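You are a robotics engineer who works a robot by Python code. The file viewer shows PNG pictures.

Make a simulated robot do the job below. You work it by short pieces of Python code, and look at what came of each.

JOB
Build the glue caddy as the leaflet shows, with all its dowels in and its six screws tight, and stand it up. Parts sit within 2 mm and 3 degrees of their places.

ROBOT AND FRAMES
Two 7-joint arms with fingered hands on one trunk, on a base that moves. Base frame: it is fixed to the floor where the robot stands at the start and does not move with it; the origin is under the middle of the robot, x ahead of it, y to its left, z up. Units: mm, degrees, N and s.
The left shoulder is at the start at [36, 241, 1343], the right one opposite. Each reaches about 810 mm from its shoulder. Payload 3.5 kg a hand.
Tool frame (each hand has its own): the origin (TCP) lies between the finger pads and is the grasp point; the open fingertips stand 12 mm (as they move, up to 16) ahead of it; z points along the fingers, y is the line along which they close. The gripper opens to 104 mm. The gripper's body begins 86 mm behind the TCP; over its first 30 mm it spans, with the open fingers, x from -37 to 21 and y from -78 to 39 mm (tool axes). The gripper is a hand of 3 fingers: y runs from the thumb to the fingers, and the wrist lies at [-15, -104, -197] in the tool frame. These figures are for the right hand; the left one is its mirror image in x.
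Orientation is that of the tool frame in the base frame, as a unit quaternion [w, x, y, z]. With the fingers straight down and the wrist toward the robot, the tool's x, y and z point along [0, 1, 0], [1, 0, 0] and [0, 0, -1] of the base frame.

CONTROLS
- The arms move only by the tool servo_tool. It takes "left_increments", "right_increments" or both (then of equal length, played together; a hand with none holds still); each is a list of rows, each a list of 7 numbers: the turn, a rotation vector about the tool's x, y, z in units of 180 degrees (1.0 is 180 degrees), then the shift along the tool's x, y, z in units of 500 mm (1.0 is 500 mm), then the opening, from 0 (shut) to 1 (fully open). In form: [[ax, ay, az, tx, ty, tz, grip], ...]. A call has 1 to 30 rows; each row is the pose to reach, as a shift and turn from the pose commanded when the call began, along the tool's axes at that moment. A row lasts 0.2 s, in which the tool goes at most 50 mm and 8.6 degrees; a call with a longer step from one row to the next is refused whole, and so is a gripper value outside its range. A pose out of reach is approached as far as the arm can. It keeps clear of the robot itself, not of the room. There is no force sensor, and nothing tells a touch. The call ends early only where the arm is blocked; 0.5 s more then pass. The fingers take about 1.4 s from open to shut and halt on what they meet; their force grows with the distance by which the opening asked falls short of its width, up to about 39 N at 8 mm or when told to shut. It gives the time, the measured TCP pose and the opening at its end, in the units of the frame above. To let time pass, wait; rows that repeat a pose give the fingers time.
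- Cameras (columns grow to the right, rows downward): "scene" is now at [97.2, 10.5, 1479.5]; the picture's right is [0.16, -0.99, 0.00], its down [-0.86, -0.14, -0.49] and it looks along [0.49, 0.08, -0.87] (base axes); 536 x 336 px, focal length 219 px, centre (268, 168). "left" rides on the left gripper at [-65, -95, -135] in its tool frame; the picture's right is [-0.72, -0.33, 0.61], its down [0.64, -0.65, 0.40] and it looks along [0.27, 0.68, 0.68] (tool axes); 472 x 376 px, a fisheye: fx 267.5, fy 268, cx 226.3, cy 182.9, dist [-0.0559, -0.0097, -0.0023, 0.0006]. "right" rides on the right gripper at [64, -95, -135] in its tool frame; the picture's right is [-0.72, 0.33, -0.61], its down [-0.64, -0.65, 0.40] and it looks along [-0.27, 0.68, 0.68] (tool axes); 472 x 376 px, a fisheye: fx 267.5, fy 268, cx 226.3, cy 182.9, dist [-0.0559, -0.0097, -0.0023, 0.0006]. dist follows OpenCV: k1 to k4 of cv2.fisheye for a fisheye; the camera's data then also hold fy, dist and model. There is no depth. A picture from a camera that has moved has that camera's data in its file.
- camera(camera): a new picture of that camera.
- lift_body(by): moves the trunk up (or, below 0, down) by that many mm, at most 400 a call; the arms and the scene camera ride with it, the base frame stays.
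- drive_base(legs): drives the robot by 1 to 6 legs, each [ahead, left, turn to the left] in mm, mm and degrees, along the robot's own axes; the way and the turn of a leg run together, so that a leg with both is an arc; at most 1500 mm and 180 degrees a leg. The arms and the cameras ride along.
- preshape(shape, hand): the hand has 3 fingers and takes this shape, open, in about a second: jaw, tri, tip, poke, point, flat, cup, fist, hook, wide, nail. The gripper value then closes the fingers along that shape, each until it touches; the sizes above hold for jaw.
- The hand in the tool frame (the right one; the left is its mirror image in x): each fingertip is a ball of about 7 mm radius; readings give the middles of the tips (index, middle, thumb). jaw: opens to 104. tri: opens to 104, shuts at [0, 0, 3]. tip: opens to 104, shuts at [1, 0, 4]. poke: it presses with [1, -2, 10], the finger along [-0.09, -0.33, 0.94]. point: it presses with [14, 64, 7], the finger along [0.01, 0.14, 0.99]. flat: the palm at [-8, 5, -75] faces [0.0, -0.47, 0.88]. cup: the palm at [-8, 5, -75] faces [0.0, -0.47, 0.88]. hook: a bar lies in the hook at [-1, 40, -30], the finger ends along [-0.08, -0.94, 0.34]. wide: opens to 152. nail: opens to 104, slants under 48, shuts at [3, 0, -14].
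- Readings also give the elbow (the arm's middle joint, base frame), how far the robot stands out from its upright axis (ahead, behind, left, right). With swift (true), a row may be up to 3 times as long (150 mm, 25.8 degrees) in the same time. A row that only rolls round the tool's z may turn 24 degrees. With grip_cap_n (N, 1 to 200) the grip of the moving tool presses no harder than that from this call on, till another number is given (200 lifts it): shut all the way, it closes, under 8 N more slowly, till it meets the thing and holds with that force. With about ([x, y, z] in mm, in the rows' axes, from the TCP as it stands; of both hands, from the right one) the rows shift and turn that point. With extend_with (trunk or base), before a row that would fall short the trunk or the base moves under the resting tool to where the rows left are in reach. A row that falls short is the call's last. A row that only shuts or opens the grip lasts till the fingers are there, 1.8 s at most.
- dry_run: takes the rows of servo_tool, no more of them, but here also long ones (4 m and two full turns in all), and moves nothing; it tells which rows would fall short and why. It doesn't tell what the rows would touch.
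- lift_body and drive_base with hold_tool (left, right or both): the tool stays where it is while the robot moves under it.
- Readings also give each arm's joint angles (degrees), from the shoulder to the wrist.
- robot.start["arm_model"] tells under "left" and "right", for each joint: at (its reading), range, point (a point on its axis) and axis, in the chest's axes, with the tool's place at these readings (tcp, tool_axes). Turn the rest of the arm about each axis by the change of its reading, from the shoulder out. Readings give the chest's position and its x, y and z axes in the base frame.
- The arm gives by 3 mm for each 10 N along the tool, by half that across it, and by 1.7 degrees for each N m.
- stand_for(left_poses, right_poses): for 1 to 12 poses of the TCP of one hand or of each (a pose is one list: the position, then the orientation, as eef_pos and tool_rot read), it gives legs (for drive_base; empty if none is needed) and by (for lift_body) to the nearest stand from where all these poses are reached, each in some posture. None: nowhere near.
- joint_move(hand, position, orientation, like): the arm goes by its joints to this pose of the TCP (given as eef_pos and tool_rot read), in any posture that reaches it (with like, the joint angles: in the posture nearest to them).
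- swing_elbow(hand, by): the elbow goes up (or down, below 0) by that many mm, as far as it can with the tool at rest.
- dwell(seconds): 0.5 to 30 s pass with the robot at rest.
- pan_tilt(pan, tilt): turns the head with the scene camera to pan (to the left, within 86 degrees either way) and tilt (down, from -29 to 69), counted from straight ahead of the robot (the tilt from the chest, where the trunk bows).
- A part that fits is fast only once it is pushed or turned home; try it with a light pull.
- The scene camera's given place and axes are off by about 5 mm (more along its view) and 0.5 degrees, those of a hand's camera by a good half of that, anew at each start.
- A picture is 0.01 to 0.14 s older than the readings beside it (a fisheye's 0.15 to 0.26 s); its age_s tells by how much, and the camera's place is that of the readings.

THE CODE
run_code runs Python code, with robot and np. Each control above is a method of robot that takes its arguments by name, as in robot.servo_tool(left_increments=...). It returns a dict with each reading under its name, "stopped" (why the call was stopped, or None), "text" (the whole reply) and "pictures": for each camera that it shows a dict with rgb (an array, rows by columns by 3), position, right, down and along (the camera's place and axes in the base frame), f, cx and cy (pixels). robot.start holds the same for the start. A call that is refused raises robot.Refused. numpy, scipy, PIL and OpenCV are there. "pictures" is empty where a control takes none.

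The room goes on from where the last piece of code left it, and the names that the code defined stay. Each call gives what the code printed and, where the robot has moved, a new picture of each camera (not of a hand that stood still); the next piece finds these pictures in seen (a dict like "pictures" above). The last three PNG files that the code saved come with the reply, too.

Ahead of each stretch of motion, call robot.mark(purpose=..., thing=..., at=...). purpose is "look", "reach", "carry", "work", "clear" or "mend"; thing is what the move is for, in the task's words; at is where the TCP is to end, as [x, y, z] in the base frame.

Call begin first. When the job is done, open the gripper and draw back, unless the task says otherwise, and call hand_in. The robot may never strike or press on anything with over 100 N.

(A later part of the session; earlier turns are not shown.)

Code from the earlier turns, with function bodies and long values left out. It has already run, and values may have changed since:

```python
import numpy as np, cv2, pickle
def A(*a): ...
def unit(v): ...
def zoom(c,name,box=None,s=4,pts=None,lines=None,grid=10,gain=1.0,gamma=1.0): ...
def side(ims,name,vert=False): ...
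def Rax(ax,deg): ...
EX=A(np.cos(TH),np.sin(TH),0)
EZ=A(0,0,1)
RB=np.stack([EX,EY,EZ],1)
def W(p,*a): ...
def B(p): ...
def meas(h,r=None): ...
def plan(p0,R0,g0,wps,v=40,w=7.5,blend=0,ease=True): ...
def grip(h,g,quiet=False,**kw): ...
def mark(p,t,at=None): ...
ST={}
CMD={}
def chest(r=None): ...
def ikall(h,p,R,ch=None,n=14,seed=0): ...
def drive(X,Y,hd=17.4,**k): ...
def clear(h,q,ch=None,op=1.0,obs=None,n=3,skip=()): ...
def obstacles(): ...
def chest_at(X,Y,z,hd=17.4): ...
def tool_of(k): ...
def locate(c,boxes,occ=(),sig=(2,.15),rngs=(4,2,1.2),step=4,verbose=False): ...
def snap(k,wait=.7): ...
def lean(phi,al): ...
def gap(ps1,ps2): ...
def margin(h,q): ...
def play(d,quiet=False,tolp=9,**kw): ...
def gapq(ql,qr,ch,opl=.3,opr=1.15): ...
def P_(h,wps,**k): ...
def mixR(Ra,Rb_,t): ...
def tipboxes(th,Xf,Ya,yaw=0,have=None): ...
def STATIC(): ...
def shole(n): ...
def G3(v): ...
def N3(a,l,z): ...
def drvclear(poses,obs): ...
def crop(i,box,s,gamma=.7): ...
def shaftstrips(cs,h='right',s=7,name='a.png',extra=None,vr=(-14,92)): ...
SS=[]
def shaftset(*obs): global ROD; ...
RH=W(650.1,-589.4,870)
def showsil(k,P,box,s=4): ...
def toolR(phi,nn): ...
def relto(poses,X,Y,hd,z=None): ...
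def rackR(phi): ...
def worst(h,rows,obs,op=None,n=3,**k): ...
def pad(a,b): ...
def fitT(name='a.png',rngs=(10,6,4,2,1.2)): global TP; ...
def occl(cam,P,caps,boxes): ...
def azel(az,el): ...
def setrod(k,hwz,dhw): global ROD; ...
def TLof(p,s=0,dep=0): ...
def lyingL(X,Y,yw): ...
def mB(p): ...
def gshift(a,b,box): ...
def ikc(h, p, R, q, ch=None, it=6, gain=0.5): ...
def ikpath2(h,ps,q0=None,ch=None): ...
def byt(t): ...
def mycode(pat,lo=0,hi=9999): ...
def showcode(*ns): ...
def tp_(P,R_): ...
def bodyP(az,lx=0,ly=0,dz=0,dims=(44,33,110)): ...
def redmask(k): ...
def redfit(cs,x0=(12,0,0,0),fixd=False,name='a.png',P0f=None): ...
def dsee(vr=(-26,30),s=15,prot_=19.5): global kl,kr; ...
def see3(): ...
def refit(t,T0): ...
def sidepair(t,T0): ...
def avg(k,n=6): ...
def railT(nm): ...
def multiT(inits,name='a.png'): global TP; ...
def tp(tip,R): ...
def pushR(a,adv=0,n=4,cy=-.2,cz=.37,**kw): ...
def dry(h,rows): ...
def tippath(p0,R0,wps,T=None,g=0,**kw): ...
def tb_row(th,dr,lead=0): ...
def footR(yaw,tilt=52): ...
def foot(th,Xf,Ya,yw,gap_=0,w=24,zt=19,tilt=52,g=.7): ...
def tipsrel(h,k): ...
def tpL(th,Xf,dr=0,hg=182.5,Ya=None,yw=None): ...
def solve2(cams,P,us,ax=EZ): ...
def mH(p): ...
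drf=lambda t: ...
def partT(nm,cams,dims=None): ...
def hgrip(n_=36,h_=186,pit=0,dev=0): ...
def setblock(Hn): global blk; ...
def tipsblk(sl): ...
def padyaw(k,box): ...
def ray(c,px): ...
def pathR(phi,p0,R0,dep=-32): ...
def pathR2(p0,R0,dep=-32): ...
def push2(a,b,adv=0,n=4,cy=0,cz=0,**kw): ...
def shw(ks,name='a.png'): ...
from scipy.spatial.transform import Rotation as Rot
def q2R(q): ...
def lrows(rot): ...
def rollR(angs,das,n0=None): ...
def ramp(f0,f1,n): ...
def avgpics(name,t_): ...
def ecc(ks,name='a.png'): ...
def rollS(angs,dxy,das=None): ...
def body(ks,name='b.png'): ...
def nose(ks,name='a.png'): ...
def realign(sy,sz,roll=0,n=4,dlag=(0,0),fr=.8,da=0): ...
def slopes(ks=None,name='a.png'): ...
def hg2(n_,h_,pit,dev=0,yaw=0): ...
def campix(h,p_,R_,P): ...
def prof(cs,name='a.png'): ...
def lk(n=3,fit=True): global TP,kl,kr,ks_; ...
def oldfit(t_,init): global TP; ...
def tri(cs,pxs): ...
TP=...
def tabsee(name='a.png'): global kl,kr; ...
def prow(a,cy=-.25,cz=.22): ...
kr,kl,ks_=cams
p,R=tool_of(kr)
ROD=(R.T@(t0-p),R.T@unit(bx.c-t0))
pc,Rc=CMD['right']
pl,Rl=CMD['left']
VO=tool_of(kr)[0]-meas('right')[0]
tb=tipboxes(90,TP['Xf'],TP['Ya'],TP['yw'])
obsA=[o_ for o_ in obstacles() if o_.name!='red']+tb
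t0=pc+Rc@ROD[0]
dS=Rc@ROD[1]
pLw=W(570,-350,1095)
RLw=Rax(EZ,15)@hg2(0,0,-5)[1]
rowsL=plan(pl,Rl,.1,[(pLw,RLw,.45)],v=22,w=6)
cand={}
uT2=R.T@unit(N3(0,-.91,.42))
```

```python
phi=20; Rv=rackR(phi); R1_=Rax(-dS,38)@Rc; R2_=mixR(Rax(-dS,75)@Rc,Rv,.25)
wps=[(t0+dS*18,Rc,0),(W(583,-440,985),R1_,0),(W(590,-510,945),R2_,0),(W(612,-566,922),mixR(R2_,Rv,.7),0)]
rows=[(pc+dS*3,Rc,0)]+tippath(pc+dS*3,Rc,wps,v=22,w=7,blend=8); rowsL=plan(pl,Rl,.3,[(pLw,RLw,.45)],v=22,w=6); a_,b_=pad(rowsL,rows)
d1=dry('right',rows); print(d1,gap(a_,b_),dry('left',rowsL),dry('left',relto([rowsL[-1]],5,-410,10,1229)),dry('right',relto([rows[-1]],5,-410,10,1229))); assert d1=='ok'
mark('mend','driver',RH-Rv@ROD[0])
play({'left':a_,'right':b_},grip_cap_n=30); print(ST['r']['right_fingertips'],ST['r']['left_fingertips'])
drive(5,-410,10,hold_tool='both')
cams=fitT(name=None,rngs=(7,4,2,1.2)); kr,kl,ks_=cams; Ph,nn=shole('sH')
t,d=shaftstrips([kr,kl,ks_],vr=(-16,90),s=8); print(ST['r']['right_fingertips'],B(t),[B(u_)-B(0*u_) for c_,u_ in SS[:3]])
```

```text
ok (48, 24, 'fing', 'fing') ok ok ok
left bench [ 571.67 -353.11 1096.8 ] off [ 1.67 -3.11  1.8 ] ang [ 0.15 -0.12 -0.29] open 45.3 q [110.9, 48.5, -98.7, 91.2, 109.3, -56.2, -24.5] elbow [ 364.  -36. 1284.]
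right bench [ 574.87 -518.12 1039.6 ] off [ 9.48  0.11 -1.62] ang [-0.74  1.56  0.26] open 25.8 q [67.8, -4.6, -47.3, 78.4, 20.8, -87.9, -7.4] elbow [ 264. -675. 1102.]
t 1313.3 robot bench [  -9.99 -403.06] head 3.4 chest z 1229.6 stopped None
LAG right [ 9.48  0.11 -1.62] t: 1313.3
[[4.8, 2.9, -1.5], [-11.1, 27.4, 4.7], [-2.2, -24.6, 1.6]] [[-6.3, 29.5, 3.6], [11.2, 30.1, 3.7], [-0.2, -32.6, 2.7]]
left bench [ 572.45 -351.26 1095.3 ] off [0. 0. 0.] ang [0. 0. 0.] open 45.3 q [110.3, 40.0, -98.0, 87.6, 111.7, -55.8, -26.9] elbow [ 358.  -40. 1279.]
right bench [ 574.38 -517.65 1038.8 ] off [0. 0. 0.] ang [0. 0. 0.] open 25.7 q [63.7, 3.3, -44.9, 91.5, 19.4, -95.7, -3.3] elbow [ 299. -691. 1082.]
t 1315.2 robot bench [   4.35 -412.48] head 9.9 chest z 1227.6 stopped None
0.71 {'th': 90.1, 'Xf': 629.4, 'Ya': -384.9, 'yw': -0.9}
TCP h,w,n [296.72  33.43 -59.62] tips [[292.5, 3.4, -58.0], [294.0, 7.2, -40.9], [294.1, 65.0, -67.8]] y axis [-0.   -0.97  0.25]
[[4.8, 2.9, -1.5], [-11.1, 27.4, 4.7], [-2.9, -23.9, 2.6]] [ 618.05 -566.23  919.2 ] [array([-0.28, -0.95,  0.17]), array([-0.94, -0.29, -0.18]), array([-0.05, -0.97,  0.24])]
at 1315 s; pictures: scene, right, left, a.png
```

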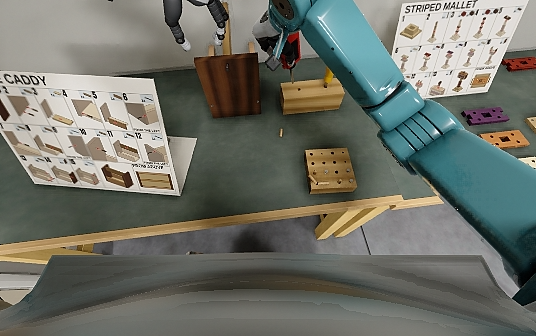

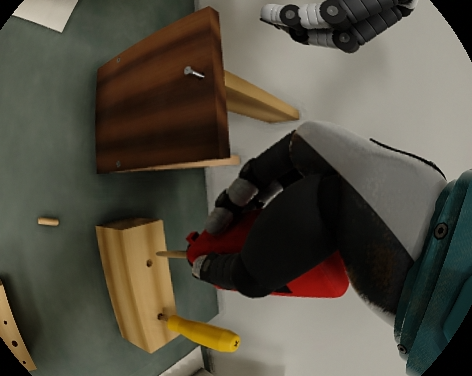

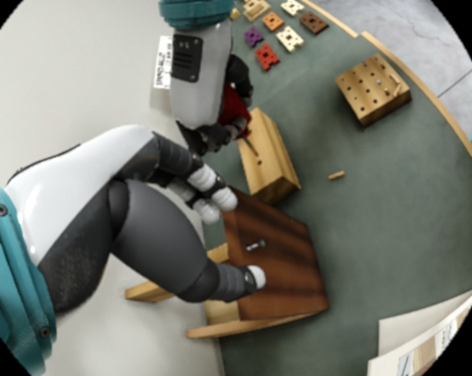

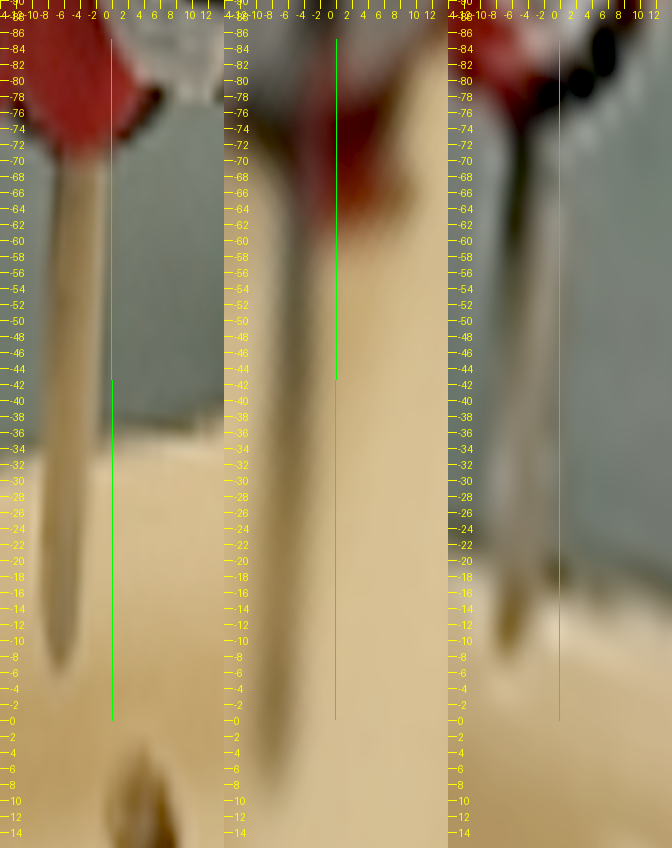

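```python
t,d=shaftset((-7,-3.2,5),(-7.6,-3,-8),(-6.6,-2.5,7))
pc,Rc=CMD['right']; VO=tool_of(kr)[0]-meas('right')[0]; Rv=rackR(20)
rows=tippath(pc,Rc,[(RH-VO+EZ*24-EX*6,Rv,0),(RH-VO+EZ*11,Rv,0)],v=14,w=5,blend=8); d1=dry('right',rows+[(rows[-1][0]-EZ*74,Rv,0)]); print(len(rows),d1,gap([CMD['left']+(.45,)]*len(rows),rows)); assert d1=='ok'
play({'right':rows})
cams=fitT(name=None,rngs=(4,2,1.2)); kr,kl,ks_=[avg(c_,2) for c_ in cams]
t,d=shaftstrips([kr,kl,ks_],vr=(-26,90),s=8,extra=[RH]); print(ST['r']['right_fingertips'],B(t),[(RB.T@u_).round(2) for c_,u_ in SS[:3]])
```

```text
ROD [ -5.2  22.1 136.5] [-0.11 -0.18 -0.98]
9 ok (49, 0, 'fing', 'palm')
right bench [ 644.59 -569.83 1016.9 ] off [-0.51  0.39 -0.8 ] ang [ 0.21 -0.13 -0.02] open 25.7 q [77.3, 0.3, -39.0, 51.2, 32.6, -85.0, 1.2] elbow [ 328. -679. 1149.]
t 1317.5 robot bench [   4.45 -412.51] head 9.9 chest z 1227.9 stopped None
0.71 {'th': 90.1, 'Xf': 629.7, 'Ya': -385.3, 'yw': -0.9}
TCP h,w,n [296.16  33.91 -59.8 ] tips [[291.9, 3.9, -58.2], [293.4, 7.6, -41.1], [293.5, 65.5, -67.9]] y axis [-0.   -0.97  0.25]
[[4.8, 2.9, -1.5], [-11.1, 27.4, 4.7], [-2.9, -23.9, 2.6]] [ 649.33 -589.6   881.32] [array([-0.6, -0.8, -0. ]), array([-0.87, -0.49, -0.  ]), array([-0.29, -0.96, -0.  ])]
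at 1317 s; pictures: scene, right, a.png
```

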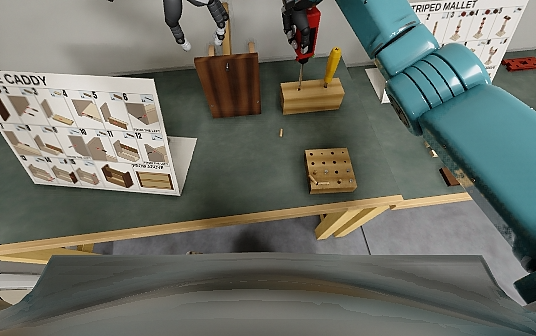

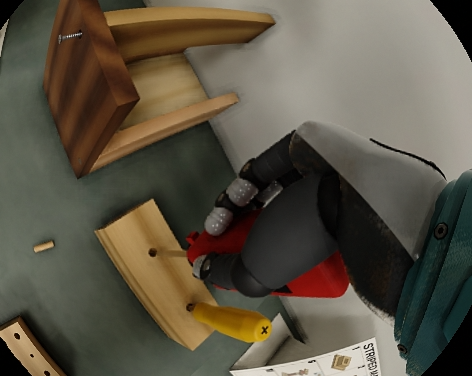

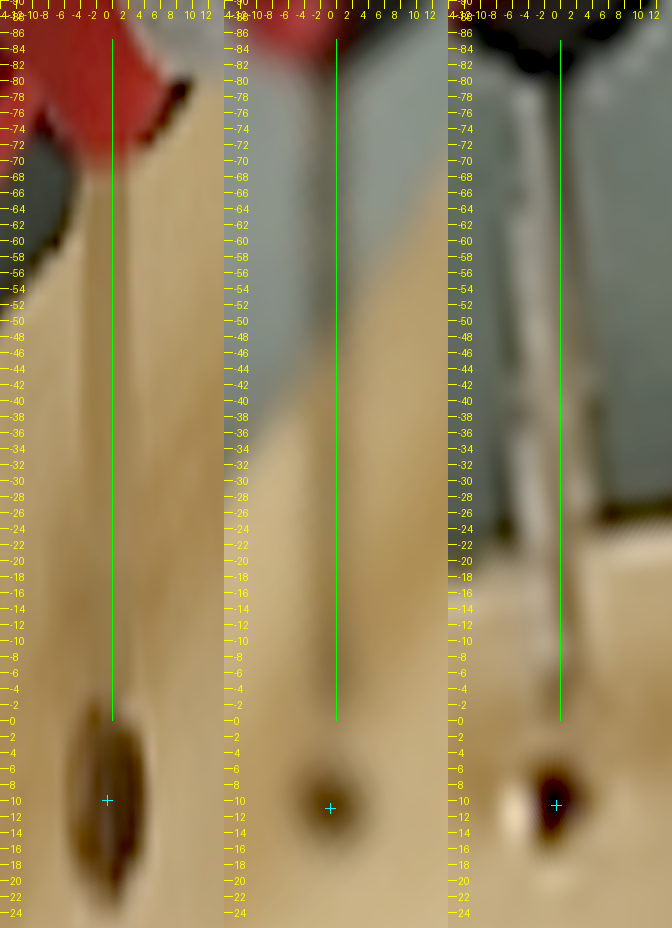

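```python
pc,Rc=CMD['right']
rows=[(pc-EZ*z,Rc,0) for z in (5,11,18,28,40,52,62,68,72)]
play({'right':rows},grip_cap_n=20); print(ST['r']['right_fingertips'])
kr=locate(snap('right'),STATIC(),sig=(2.5,.3),rngs=(7,4,2,1.2)); ks_=snap('scene')
side([crop(kr,(120,150,380,350),3,.7),crop(ks_,(270,0,360,110),6,.8)],'a.png')
```

```text
right bench [ 645.55 -570.45  945.5 ] off [ 0.45 -0.23 -0.2 ] ang [ 0.12 -0.05 -0.02] open 28.6 q [70.9, 0.0, -40.3, 48.4, 30.3, -76.7, 0.4] elbow [ 317. -673. 1117.]
t 1319.7 robot bench [   4.45 -412.51] head 9.9 chest z 1227.9 stopped None
[[6.8, 4.0, -2.1], [-11.1, 27.4, 4.7], [-2.9, -23.9, 2.6]]
at 1320 s; pictures: scene, right, a.png
```

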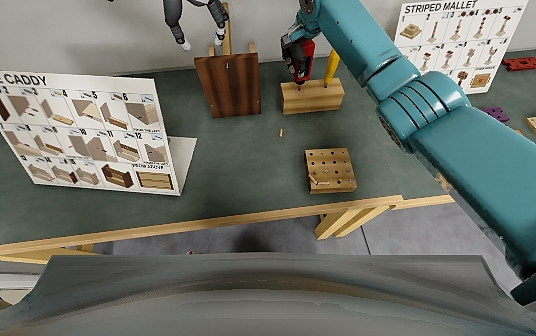

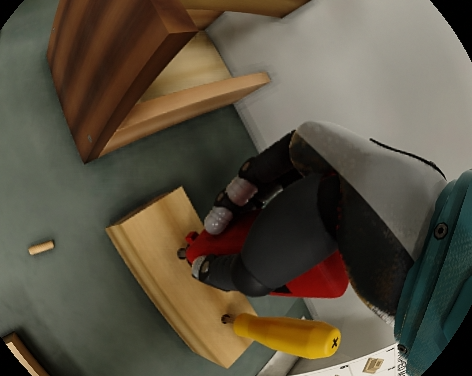

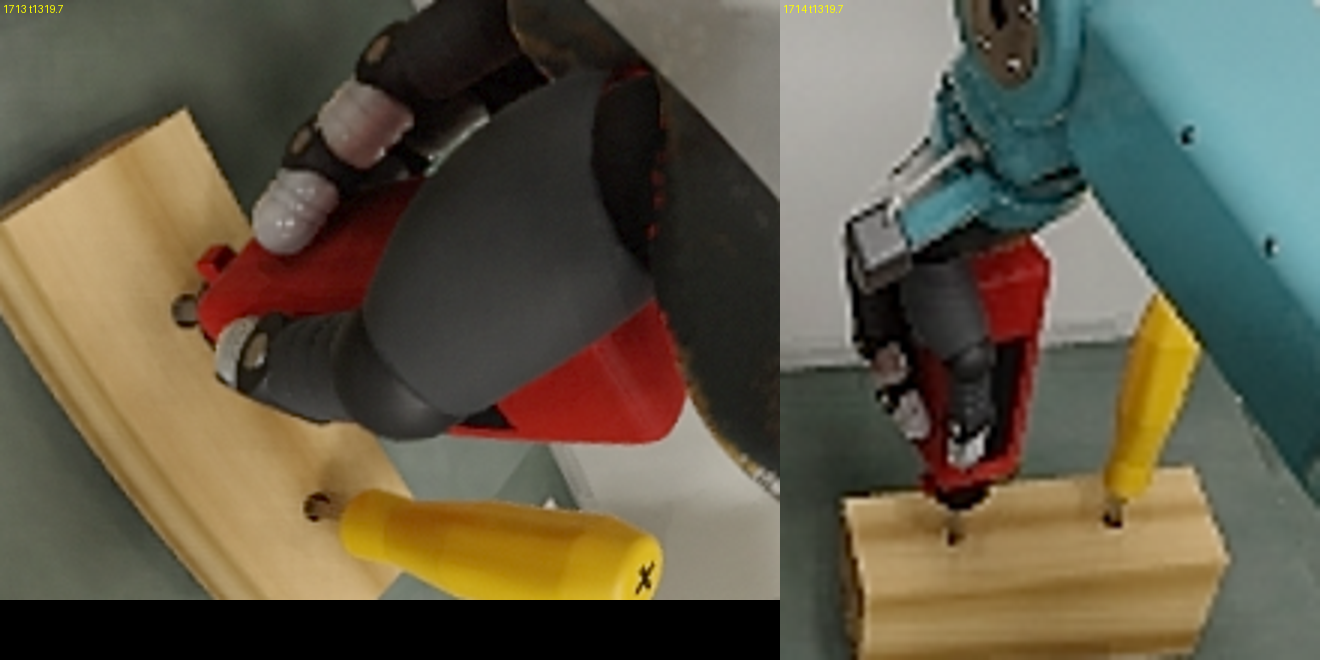

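```python
pc,Rc=CMD['right']; VO=tool_of(kr)[0]-meas('right')[0]
Rt=lean(31,0); pg=W(650.6,-591.6,958)+Rt[:,0]*1.5-VO
rows=[(pc-EZ*2,Rc,.4),(pc-EZ*2,Rc,.55),(pc-EZ*2,Rc,.68)]+plan(pc-EZ*2,Rc,.68,[(pc+EZ*24+Rc[:,0]*1,Rc,.72),(pg+EZ*34,Rt,.72)],v=10,w=4,blend=6)
print(dry('right',rows),worst('right',rows,[o_ for o_ in obsA if o_.name!='red'],op=.72,n=2)[2])
play({'right':rows})
kr=avg(locate(snap('right'),STATIC(),sig=(2.5,.3),rngs=(7,4,2,1.2)),3); ks_=avg(locate(snap('scene'),STATIC(),sig=(4,.5),rngs=(7,4,2,1.2)),3); kl=avg(locate(snap('left'),STATIC(),sig=(2.5,.3),rngs=(7,4,2,1.2)),3)
side([showsil(kr,bodyP(31),(110,150,330,330),4),showsil(ks_,bodyP(31),(270,0,350,100),7)],'a.png')
```

```text
ok [(39, 'thumb', 'yellow'), (58, 'palm', 'yellow')]
right bench [ 652.24 -592.25  992.8 ] off [ 2.34 -1.36  0.45] ang [ 0.09 -0.07  0.02] open 75.6 q [68.9, 7.6, -31.9, 57.8, 43.1, -75.5, -14.2] elbow [ 308. -717. 1108.]
t 1323.8 robot bench [   4.45 -412.51] head 9.9 chest z 1227.9 stopped None
at 1324 s; pictures: scene, right, a.png
```

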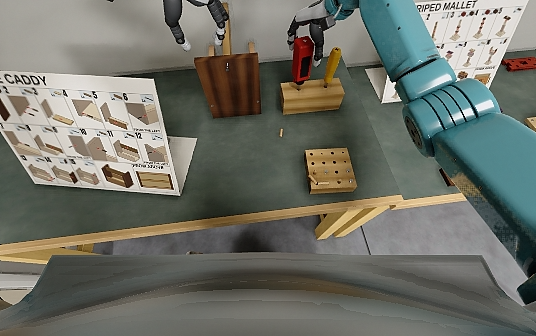

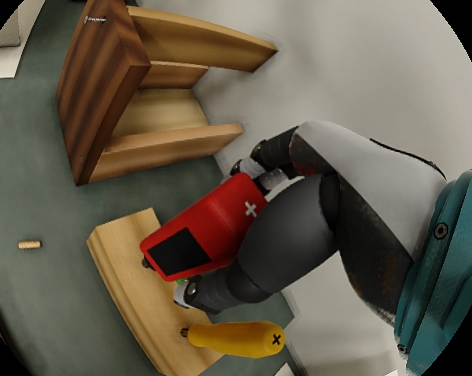

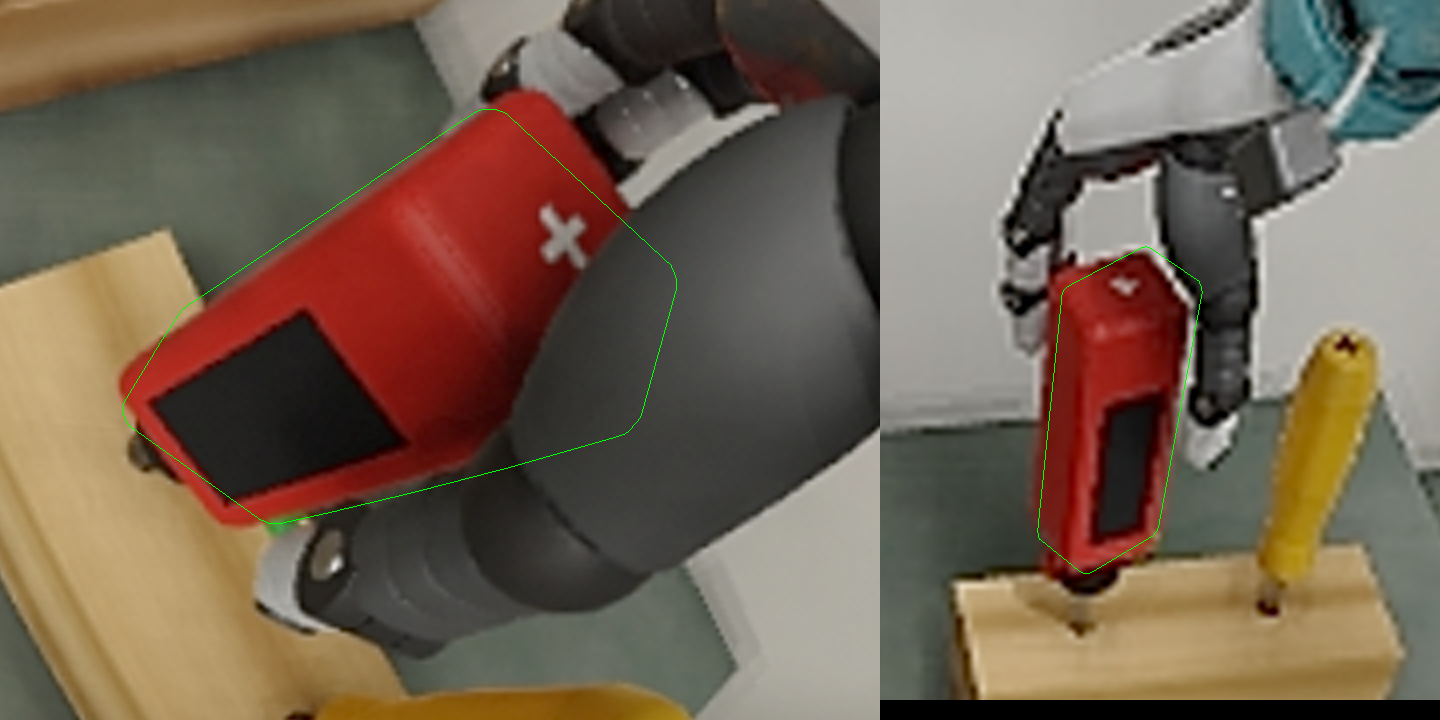

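```python
print(padyaw(kr,(142,220,218,284)))
v=redfit([kr,ks_],(0,0,0,0)); print(v)
side([showsil(kr,bodyP(*v[:4]),(110,150,330,330),4),showsil(ks_,bodyP(*v[:4]),(270,0,350,100),7)],'a.png')
print(gap([CMD['left']+(.45,)],[(pg,lean(-5,0),.6)]))
```

```text
[(43, np.float64(1.3), np.float64(-84.6)), (29, np.float64(25.0), np.float64(12.5)), (45, np.float64(0.4), np.float64(79.7)), (39, np.float64(34.4), np.float64(13.1))]
az,leanX,leanY,dz,dims [ 12.3   0.    0.9  -0.3  42.4  41.4 111.8] [157, 50]
[ 12.34   0.02   0.92  -0.31  42.37  41.44 111.83]
(88, 0, 'fing', 'cam')
at 1324 s; pictures: a.png
```

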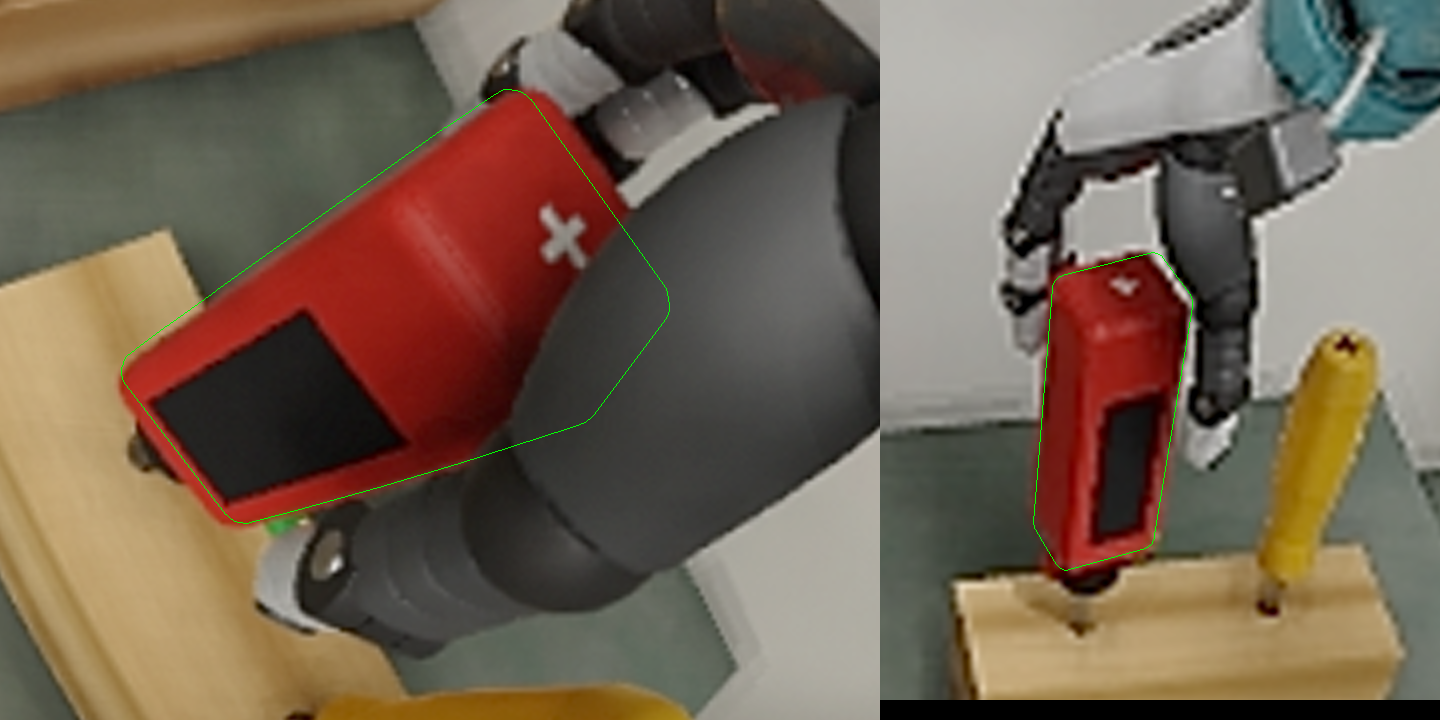

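```python
Rt=lean(12.5,0); VO=tool_of(kr)[0]-meas('right')[0]; pg=W(650.3,-587.2,958)-Rt[:,0]*1.0-VO
ps=P_('right',[(pg+EZ*22,Rt,.62),(pg,Rt,.5)],v=9,w=6,blend=4); print(dry('right',ps))
mark('reach','driver',pg)
play({'right':ps},grip_cap_n=8); print(ST['r']['right_fingertips'],B(meas('right')[0]-pg)-B(0*pg))
grip('right',0,grip_cap_n=8,quiet=True); print(ST['r']['right_opening'],ST['r']['right_fingertips'],B(meas('right')[0]))
play({'right':[(pg-EZ*2.5,Rt,0),(pg-EZ*5,Rt,0),(pg-EZ*7,Rt,0)]})
kr=locate(snap('right'),STATIC(),sig=(2.5,.3),rngs=(7,4,2,1.2)); ks_=locate(snap('scene'),STATIC(),sig=(4,.5),rngs=(7,4,2,1.2))
side([zoom(kr,None,(60,100,380,376),2.5,gamma=.7),zoom(ks_,None,(270,0,350,100),7,gamma=.7)],'a.png'); print(ST['r']['right_fingertips'],B(tool_of(kr)[0]))
```

```text
ok
right bench [ 650.64 -587.66  957.9 ] off [-0.94  1.36 -0.91] ang [0.25 0.07 0.1 ] open 52.2 q [63.1, 6.4, -34.2, 63.7, 28.4, -73.7, 8.7] elbow [ 298. -708. 1079.]
t 1325.8 robot bench [   4.45 -412.51] head 9.9 chest z 1227.9 stopped None
[[5.9, 32.2, 3.9], [-11.2, 31.7, 3.3], [0.5, -34.7, 3.0]] [-0.94  1.36 -0.91]
37.2 [[5.8, 24.9, 3.9], [-11.1, 25.1, 3.7], [0.1, -28.3, 3.7]] [ 650.67 -587.56  957.7 ]
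right bench [ 652.6  -587.75  956.9 ] off [1.02 1.27 5.09] ang [ 0.23 -0.42  0.1 ] open 37.2 q [63.1, 6.2, -34.2, 63.2, 28.2, -73.0, 8.6] elbow [ 294. -708. 1080.]
t 1327.9 robot bench [   4.45 -412.51] head 9.9 chest z 1228.1 stopped None
[[5.8, 24.9, 3.9], [-11.1, 25.1, 3.7], [0.8, -27.8, 2.5]] [ 652.08 -586.78  956.44]
at 1329 s; pictures: scene, right, a.png
```

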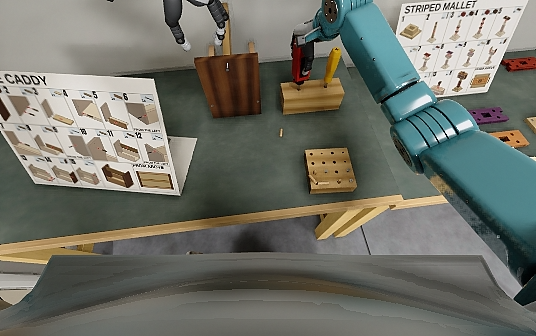

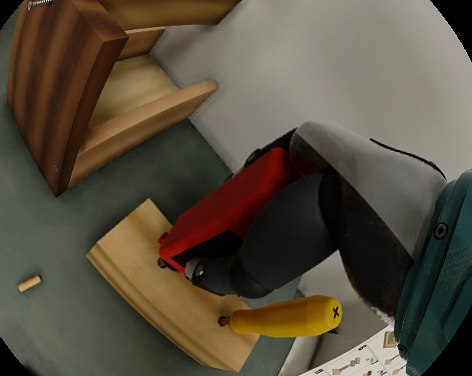

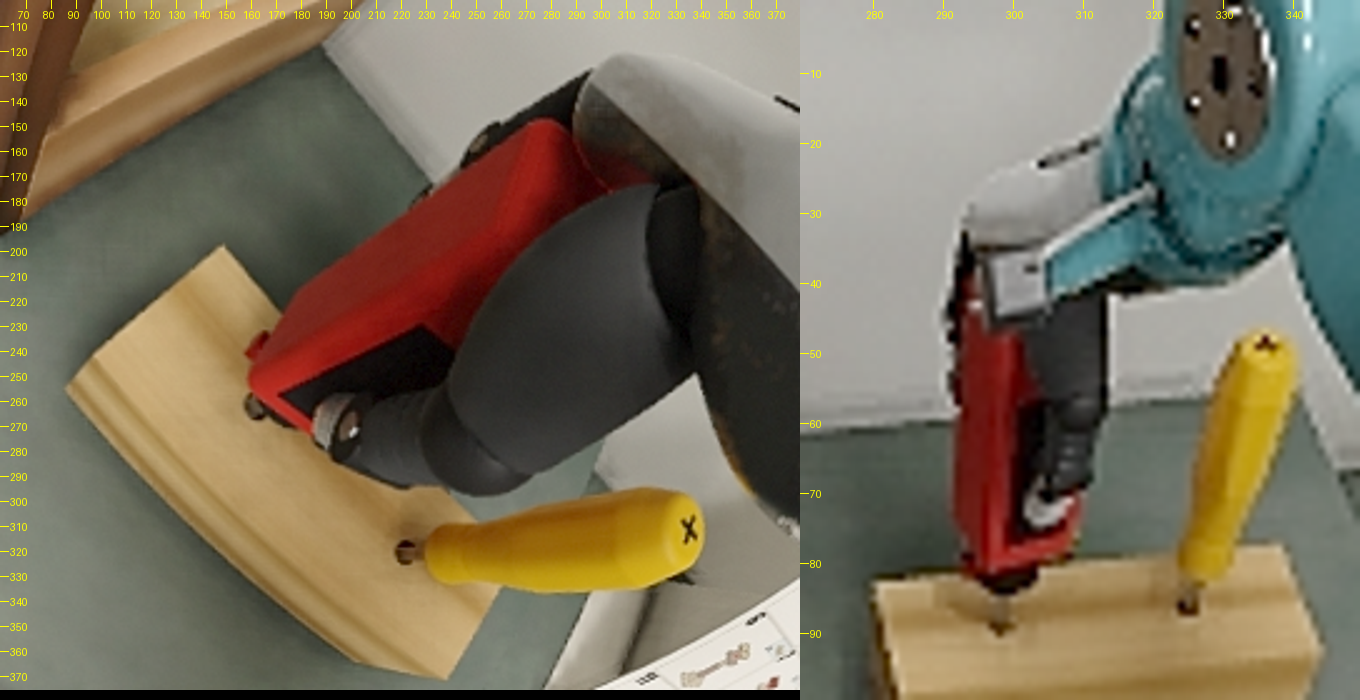

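```python
play({'right':[(pg-EZ*4,Rt,0)]*3},grip_cap_n=28,quiet=True); print(ST['r']['right_fingertips'])
pm=meas('right')[0]; mark('carry','driver',Ph-nn*185)
ROD=(A([1.,-1,150.]),A([0,0,-1.])); VOR=VO
pu=pg+EZ*86+(pm-pg)*A(1,1,0)*.5; Re=toolR(45,nn); st=(-25,-405,3.4,1229)
ps1=plan(CMD['right'][0],Rt,0,[(pu,Rt,0)],v=22)+tippath(pu,Rt,[(W(612,-566,925),mixR(Rt,Re,.25),0)],v=22,w=7)
def ps2f(p0,R0): return tippath(p0,R0,[(W(585,-505,955),mixR(Rt,Re,.65),0),(Ph-nn*44-np.cross(EZ,nn)*45-EZ*8,Re,0),(Ph-nn*36-VOR,Re,0)],v=24,w=7,blend=12)
ps2=ps2f(*ps1[-1][:2]); d1=dry('right',ps1); d2=dry('right',relto([ps1[-1]]+ps2+[(ps2[-1][0]+nn*60,Re,0)],*st)); d3=dry('left',relto([CMD['left']+(0,)],*st))
print(d1,d2,d3,drvclear(ps1[5:]+ps2,obsA),gap([CMD['left']+(.45,)]*len(ps1),ps1),gap([CMD['left']+(.45,)]*len(ps2),ps2))
assert d1=='ok'
play({'right':ps1})
print(d2)
```

```text
[[6.4, 24.1, 4.6], [-11.1, 24.0, 3.6], [0.9, -26.7, 2.4]]
ok ok ok [(17, 'rack'), (30, 'side'), (45, 'yellow'), (48, 'handle')] (50, 13, 'fing', 'fing') (36, 1, 'fing', 'fing')
right bench [ 570.27 -515.73 1058.8 ] off [-0.65 -0.21 -1.35] ang [ 0.03 -0.18 -0.2 ] open 32.1 q [66.5, 8.6, -49.2, 97.9, 23.6, -93.1, 4.0] elbow [ 302. -717. 1092.]
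t 1335.6 robot bench [   4.45 -412.51] head 9.9 chest z 1227.9 stopped None
ok
at 1336 s; pictures: scene, right
```

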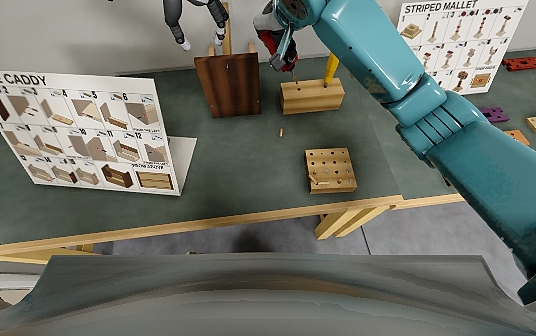

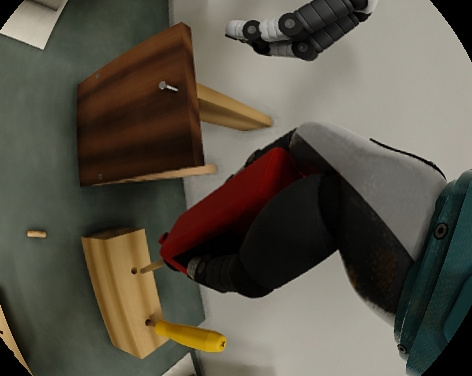

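```python
drive(-25,-405,3.4,hold_tool='both')
cams=fitT(name=None,rngs=(7,4,2,1.2)); kr,kl,ks_=cams; Ph,nn=shole('sH'); VOR=tool_of(kr)[0]-meas('right')[0]; VOL=tool_of(kl)[0]-meas('left')[0]; Re=toolR(45,nn)
ps2=ps2f(*CMD['right']); d2=dry('right',ps2+[(ps2[-1][0]+nn*60,Re,0)]); g_=gap([CMD['left']+(.45,)]*len(ps2),ps2); print(d2,g_); assert d2=='ok' and g_[0]>20
play({'right':ps2})
cams=fitT(name=None,rngs=(4,2,1.2)); kr,kl,ks_=[avg(c_,2) for c_ in cams]; Ph,nn=shole('sH')
t,d=shaftstrips([kr,kl,ks_],vr=(-40,84),extra=[Ph,Ph-nn*21],s=8); print(G3(t-Ph),G3(-d*100),[G3(u_) for c_,u_ in SS[:3]],ST['r']['right_fingertips'])
side([zoom(kl,None,(200,120,472,376),3,gamma=.8,grid=20),zoom(ks_,None,(170,50,260,150),8,gamma=.8,grid=10)],'b.png')
```

```text
left bench [ 572.35 -349.24 1094.6 ] off [0. 0. 0.] ang [0. 0. 0.] open 45.3 q [109.7, 46.5, -97.2, 86.4, 110.6, -57.9, -27.8] elbow [ 357.  -44. 1277.]
right bench [ 570.17 -513.71 1059.8 ] off [0. 0. 0.] ang [0. 0. 0.] open 32.1 q [71.4, -0.7, -50.8, 80.9, 25.4, -83.6, -2.4] elbow [ 259. -695. 1111.]
t 1337.4 robot bench [ -22.62 -405.59] head 3.8 chest z 1227.7 stopped None
0.72 {'th': 90.1, 'Xf': 629.3, 'Ya': -385.0, 'yw': -0.9}
TCP h,w,n [295.7   35.52 -59.18] tips [[291.3, 5.5, -57.6], [292.8, 9.3, -40.5], [293.2, 67.1, -67.3]] y axis [-0.01 -0.97  0.25]
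ok (36, 1, 'fing', 'fing')
right bench [ 442.67 -382.17  995.5 ] off [ 1.11 -0.59  0.05] ang [ 0.09  0.1  -0.07] open 32.0 q [76.0, 5.3, -102.4, 113.0, 0.9, -70.1, -42.9] elbow [ 255. -722. 1117.]
t 1341.7 robot bench [ -22.72 -405.56] head 3.8 chest z 1227.4 stopped None
0.66 {'th': 90.1, 'Xf': 629.0, 'Ya': -385.1, 'yw': -0.9}
TCP h,w,n [295.61  35.71 -59.49] tips [[291.2, 5.7, -57.9], [292.7, 9.5, -40.8], [293.1, 67.3, -67.6]] y axis [-0.01 -0.97  0.25]
[-36.1   -0.2    0.83] [100.    -0.3    0.01] [array([0.  , 0.19, 0.98]), array([ 0.  ,  0.91, -0.42]), array([0.  , 0.99, 0.16])] [[6.4, 24.1, 4.6], [-11.1, 24.0, 3.6], [1.6, -25.6, 3.4]]
at 1342 s; pictures: scene, right, a.png, b.png
```

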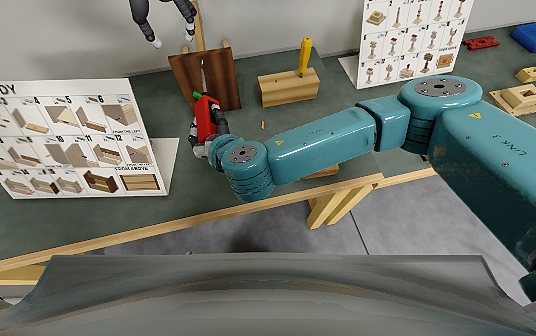

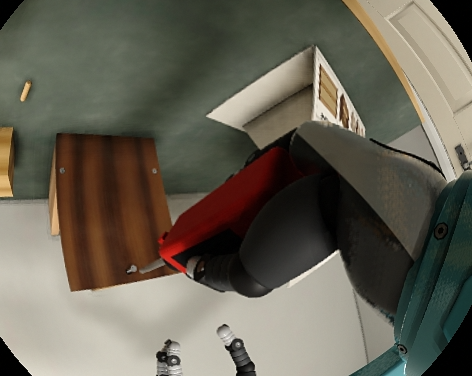

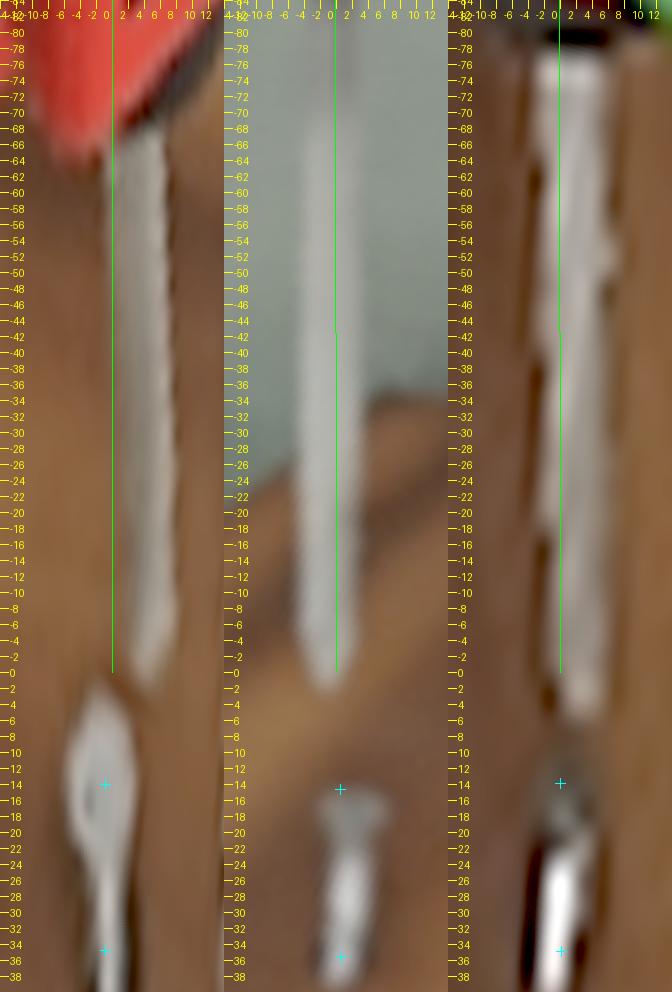

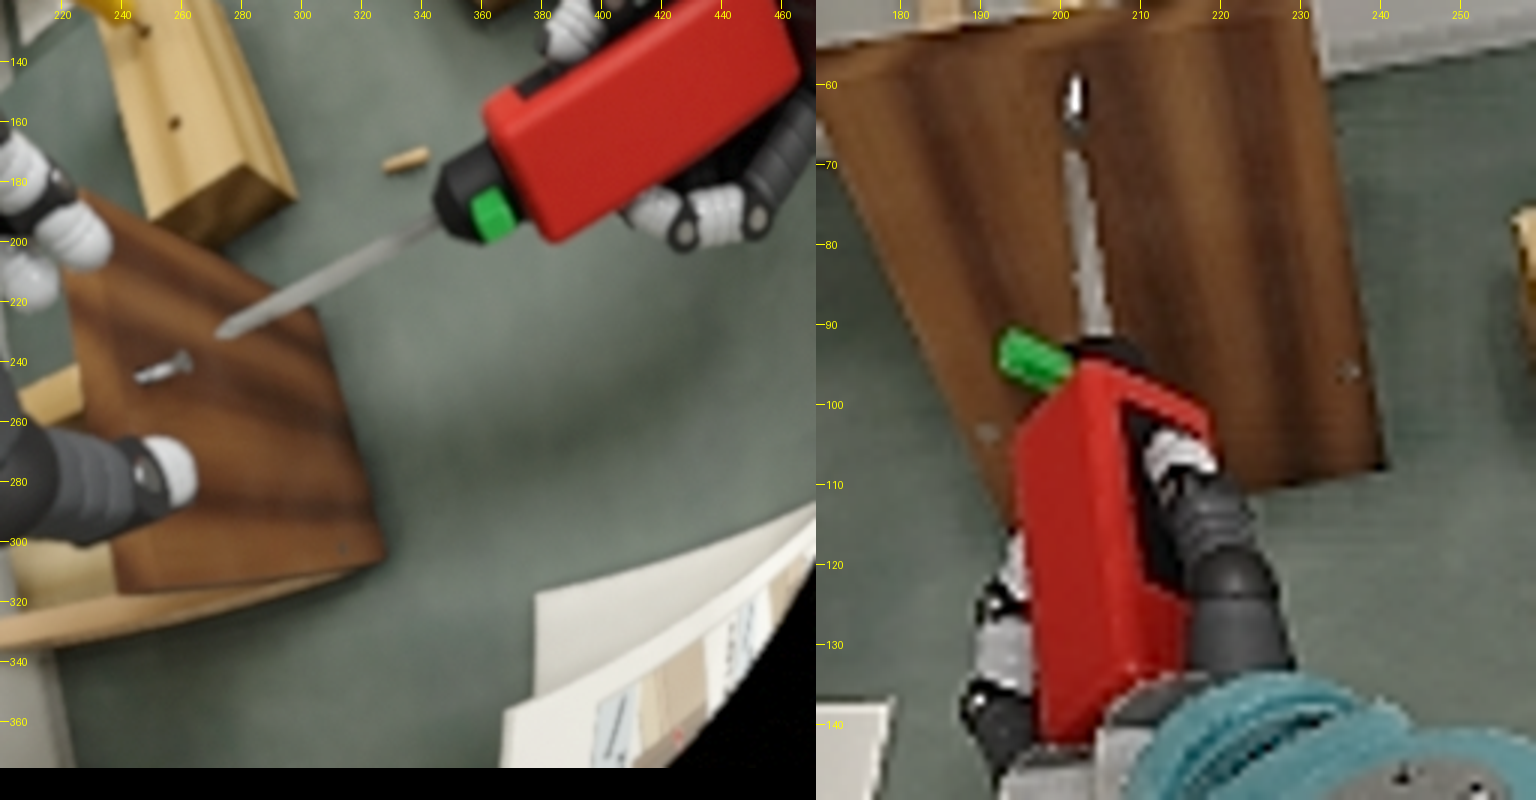

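```python
t,d=shaftset((4.4,2.6,None),(-1.0,-.3,-2),(2.2,1.6,None)); p,R=tool_of(kr); ug=-R[:,0]; ug=unit(ug-d*(ug@d))
g1,e=tri([kl,ks_],[(364,192),(194.3,93)]); g2=t+d*101.5+ug*31; print(G3(g1-Ph),e,G3(g2-Ph),G3(ug))
gr=(g1+g2)/2
pl,Rl=CMD['left']; qr=A(ST['r']['right_joint angles']); IDX=A([-6,16.5,3.7])
for rol in (-10,-20):
    R_=Rax(nn,rol)@hg2(0,0,5)[1]; pt=gr+ug*7-R_@IDX-VOL
    rows=plan(pl,Rl,.45,[(pt+ug*26+EZ*10,R_,.2),(pt+ug*8,R_,.2)],v=18,w=6,blend=8); rr=ikpath2('left',rows+[(pt-ug*9,R_,.2)])
    print(rol,dry('left',rows+[(pt-ug*9,R_,.2)]),rr[-1][0].round(),gapq(rr[-1][0],qr,chest(),.2,.3)[:2],clear('left',rr[-1][0],None,.2,obsA,n=2))
    if rol==-10: keepr=(rows,R_,pt)
rows,R_,pt=keepr
mark('mend','driver',pt-ug*8)
play({'left':rows})
def tabsee2(name='a.png'):
    global kl,kr,ks_
    kl=locate(snap('left'),STATIC(),sig=(2.5,.3),rngs=(7,4,2,1.2)); kr=locate(snap('right'),STATIC(),sig=(2.5,.3),rngs=(7,4,2,1.2)); ks_=locate(snap('scene'),STATIC(),sig=(4,.5),rngs=(7,4,2,1.2))
    print(ST['r']['t'],'Llag',G3(meas('left')[0]-CMD['left'][0]),ST['r']['left_fingertips'],ST['r']['right_fingertips'])
    side([zoom(kl,None,(190,160,320,290),6,gamma=.8,grid=20),zoom(kr,None,(120,230,220,340),6,gamma=.8,grid=20),zoom(ks_,None,(175,70,220,115),12,gamma=.8,grid=10)],name)
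tabsee2(); pv,Rv_=tool_of(kl); d_=pv+Rv_@A(ST['r']['left_fingertips'][0])-gr; v1=np.cross(nn,ug); print([d_@nn,d_@v1,d_@ug])
```

```text
ROD [ -3.   -3.2 149.8] [ 0.02  0.01 -1.  ]
[-140.29   19.91   26.11] [0.26, 0.26] [-138.25   23.     24.78] [-0.02  0.71  0.71]
-10 ok [ 66.  49. -52.  93. 106. -72. -42.] [(61, 'fing', 'thumb'), (78, 'thumb', 'thumb')] [(33, 'palm', 'leaf'), (45, 'thumb', 'leaf')]
-20 ok [ 54.  47. -39.  92. 108. -71. -49.] [(64, 'fing', 'thumb'), (77, 'thumb', 'fing')] [(11, 'palm', 'leaf'), (27, 'thumb', 'leaf')]
left bench [ 496.13 -334.99 1032.  ] off [-1.75 -0.06  1.86] ang [-0.05 -0.01  0.44] open 20.8 q [94.8, 56.7, -91.5, 94.0, 127.5, -56.5, -51.2] elbow [ 333.   -0. 1220.]
t 1343.8 robot bench [ -22.69 -405.47] head 3.8 chest z 1227.8 stopped None
1343.8 Llag [-1.75 -0.09  1.86] [[-5.7, 17.1, 3.6], [11.1, 17.2, 4.2], [0.1, -17.7, 3.2]] [[6.4, 24.1, 4.6], [-11.1, 24.0, 3.6], [-0.2, -26.0, 2.9]]
[np.float64(-0.5778080149203653), np.float64(1.7529391529550054), np.float64(18.287680375847735)]
at 1344 s; pictures: scene, left, a.png
```

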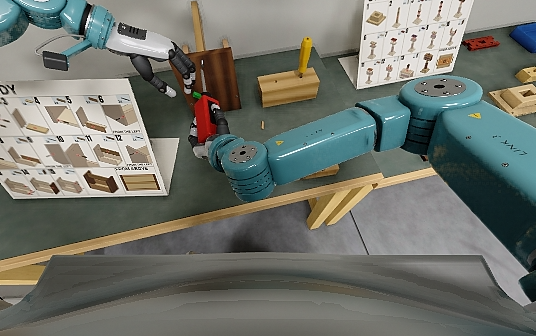

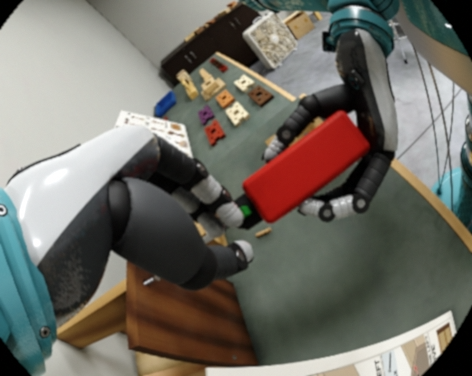

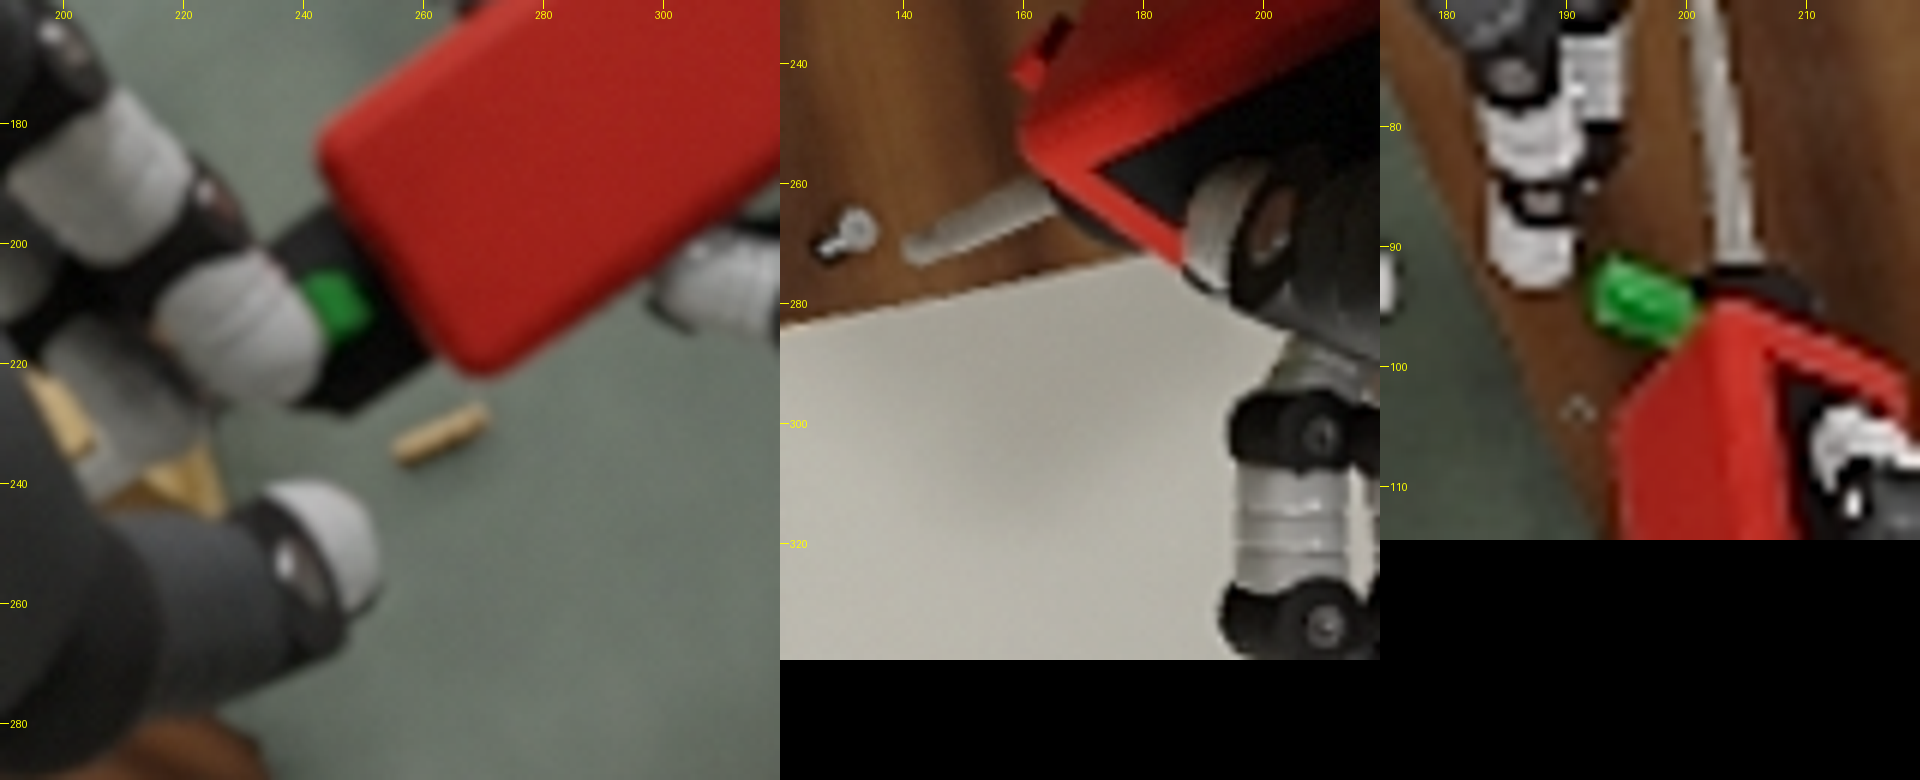

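```python
pl,Rl=CMD['left']; pa=pl-v1*1.6+nn*.3
play({'left':[(pa-ug*x,Rl,.2) for x in (6,11,15,18.5)]},quiet=True); tabsee2()
```

```text
1345.1 Llag [-0.88  0.26  2.17] [[-5.7, 17.1, 3.6], [11.1, 17.2, 4.2], [0.1, -17.7, 3.2]] [[6.4, 24.1, 4.6], [-11.0, 25.2, 4.1], [-0.2, -26.0, 2.9]]
at 1345 s; pictures: scene, left, a.png
```

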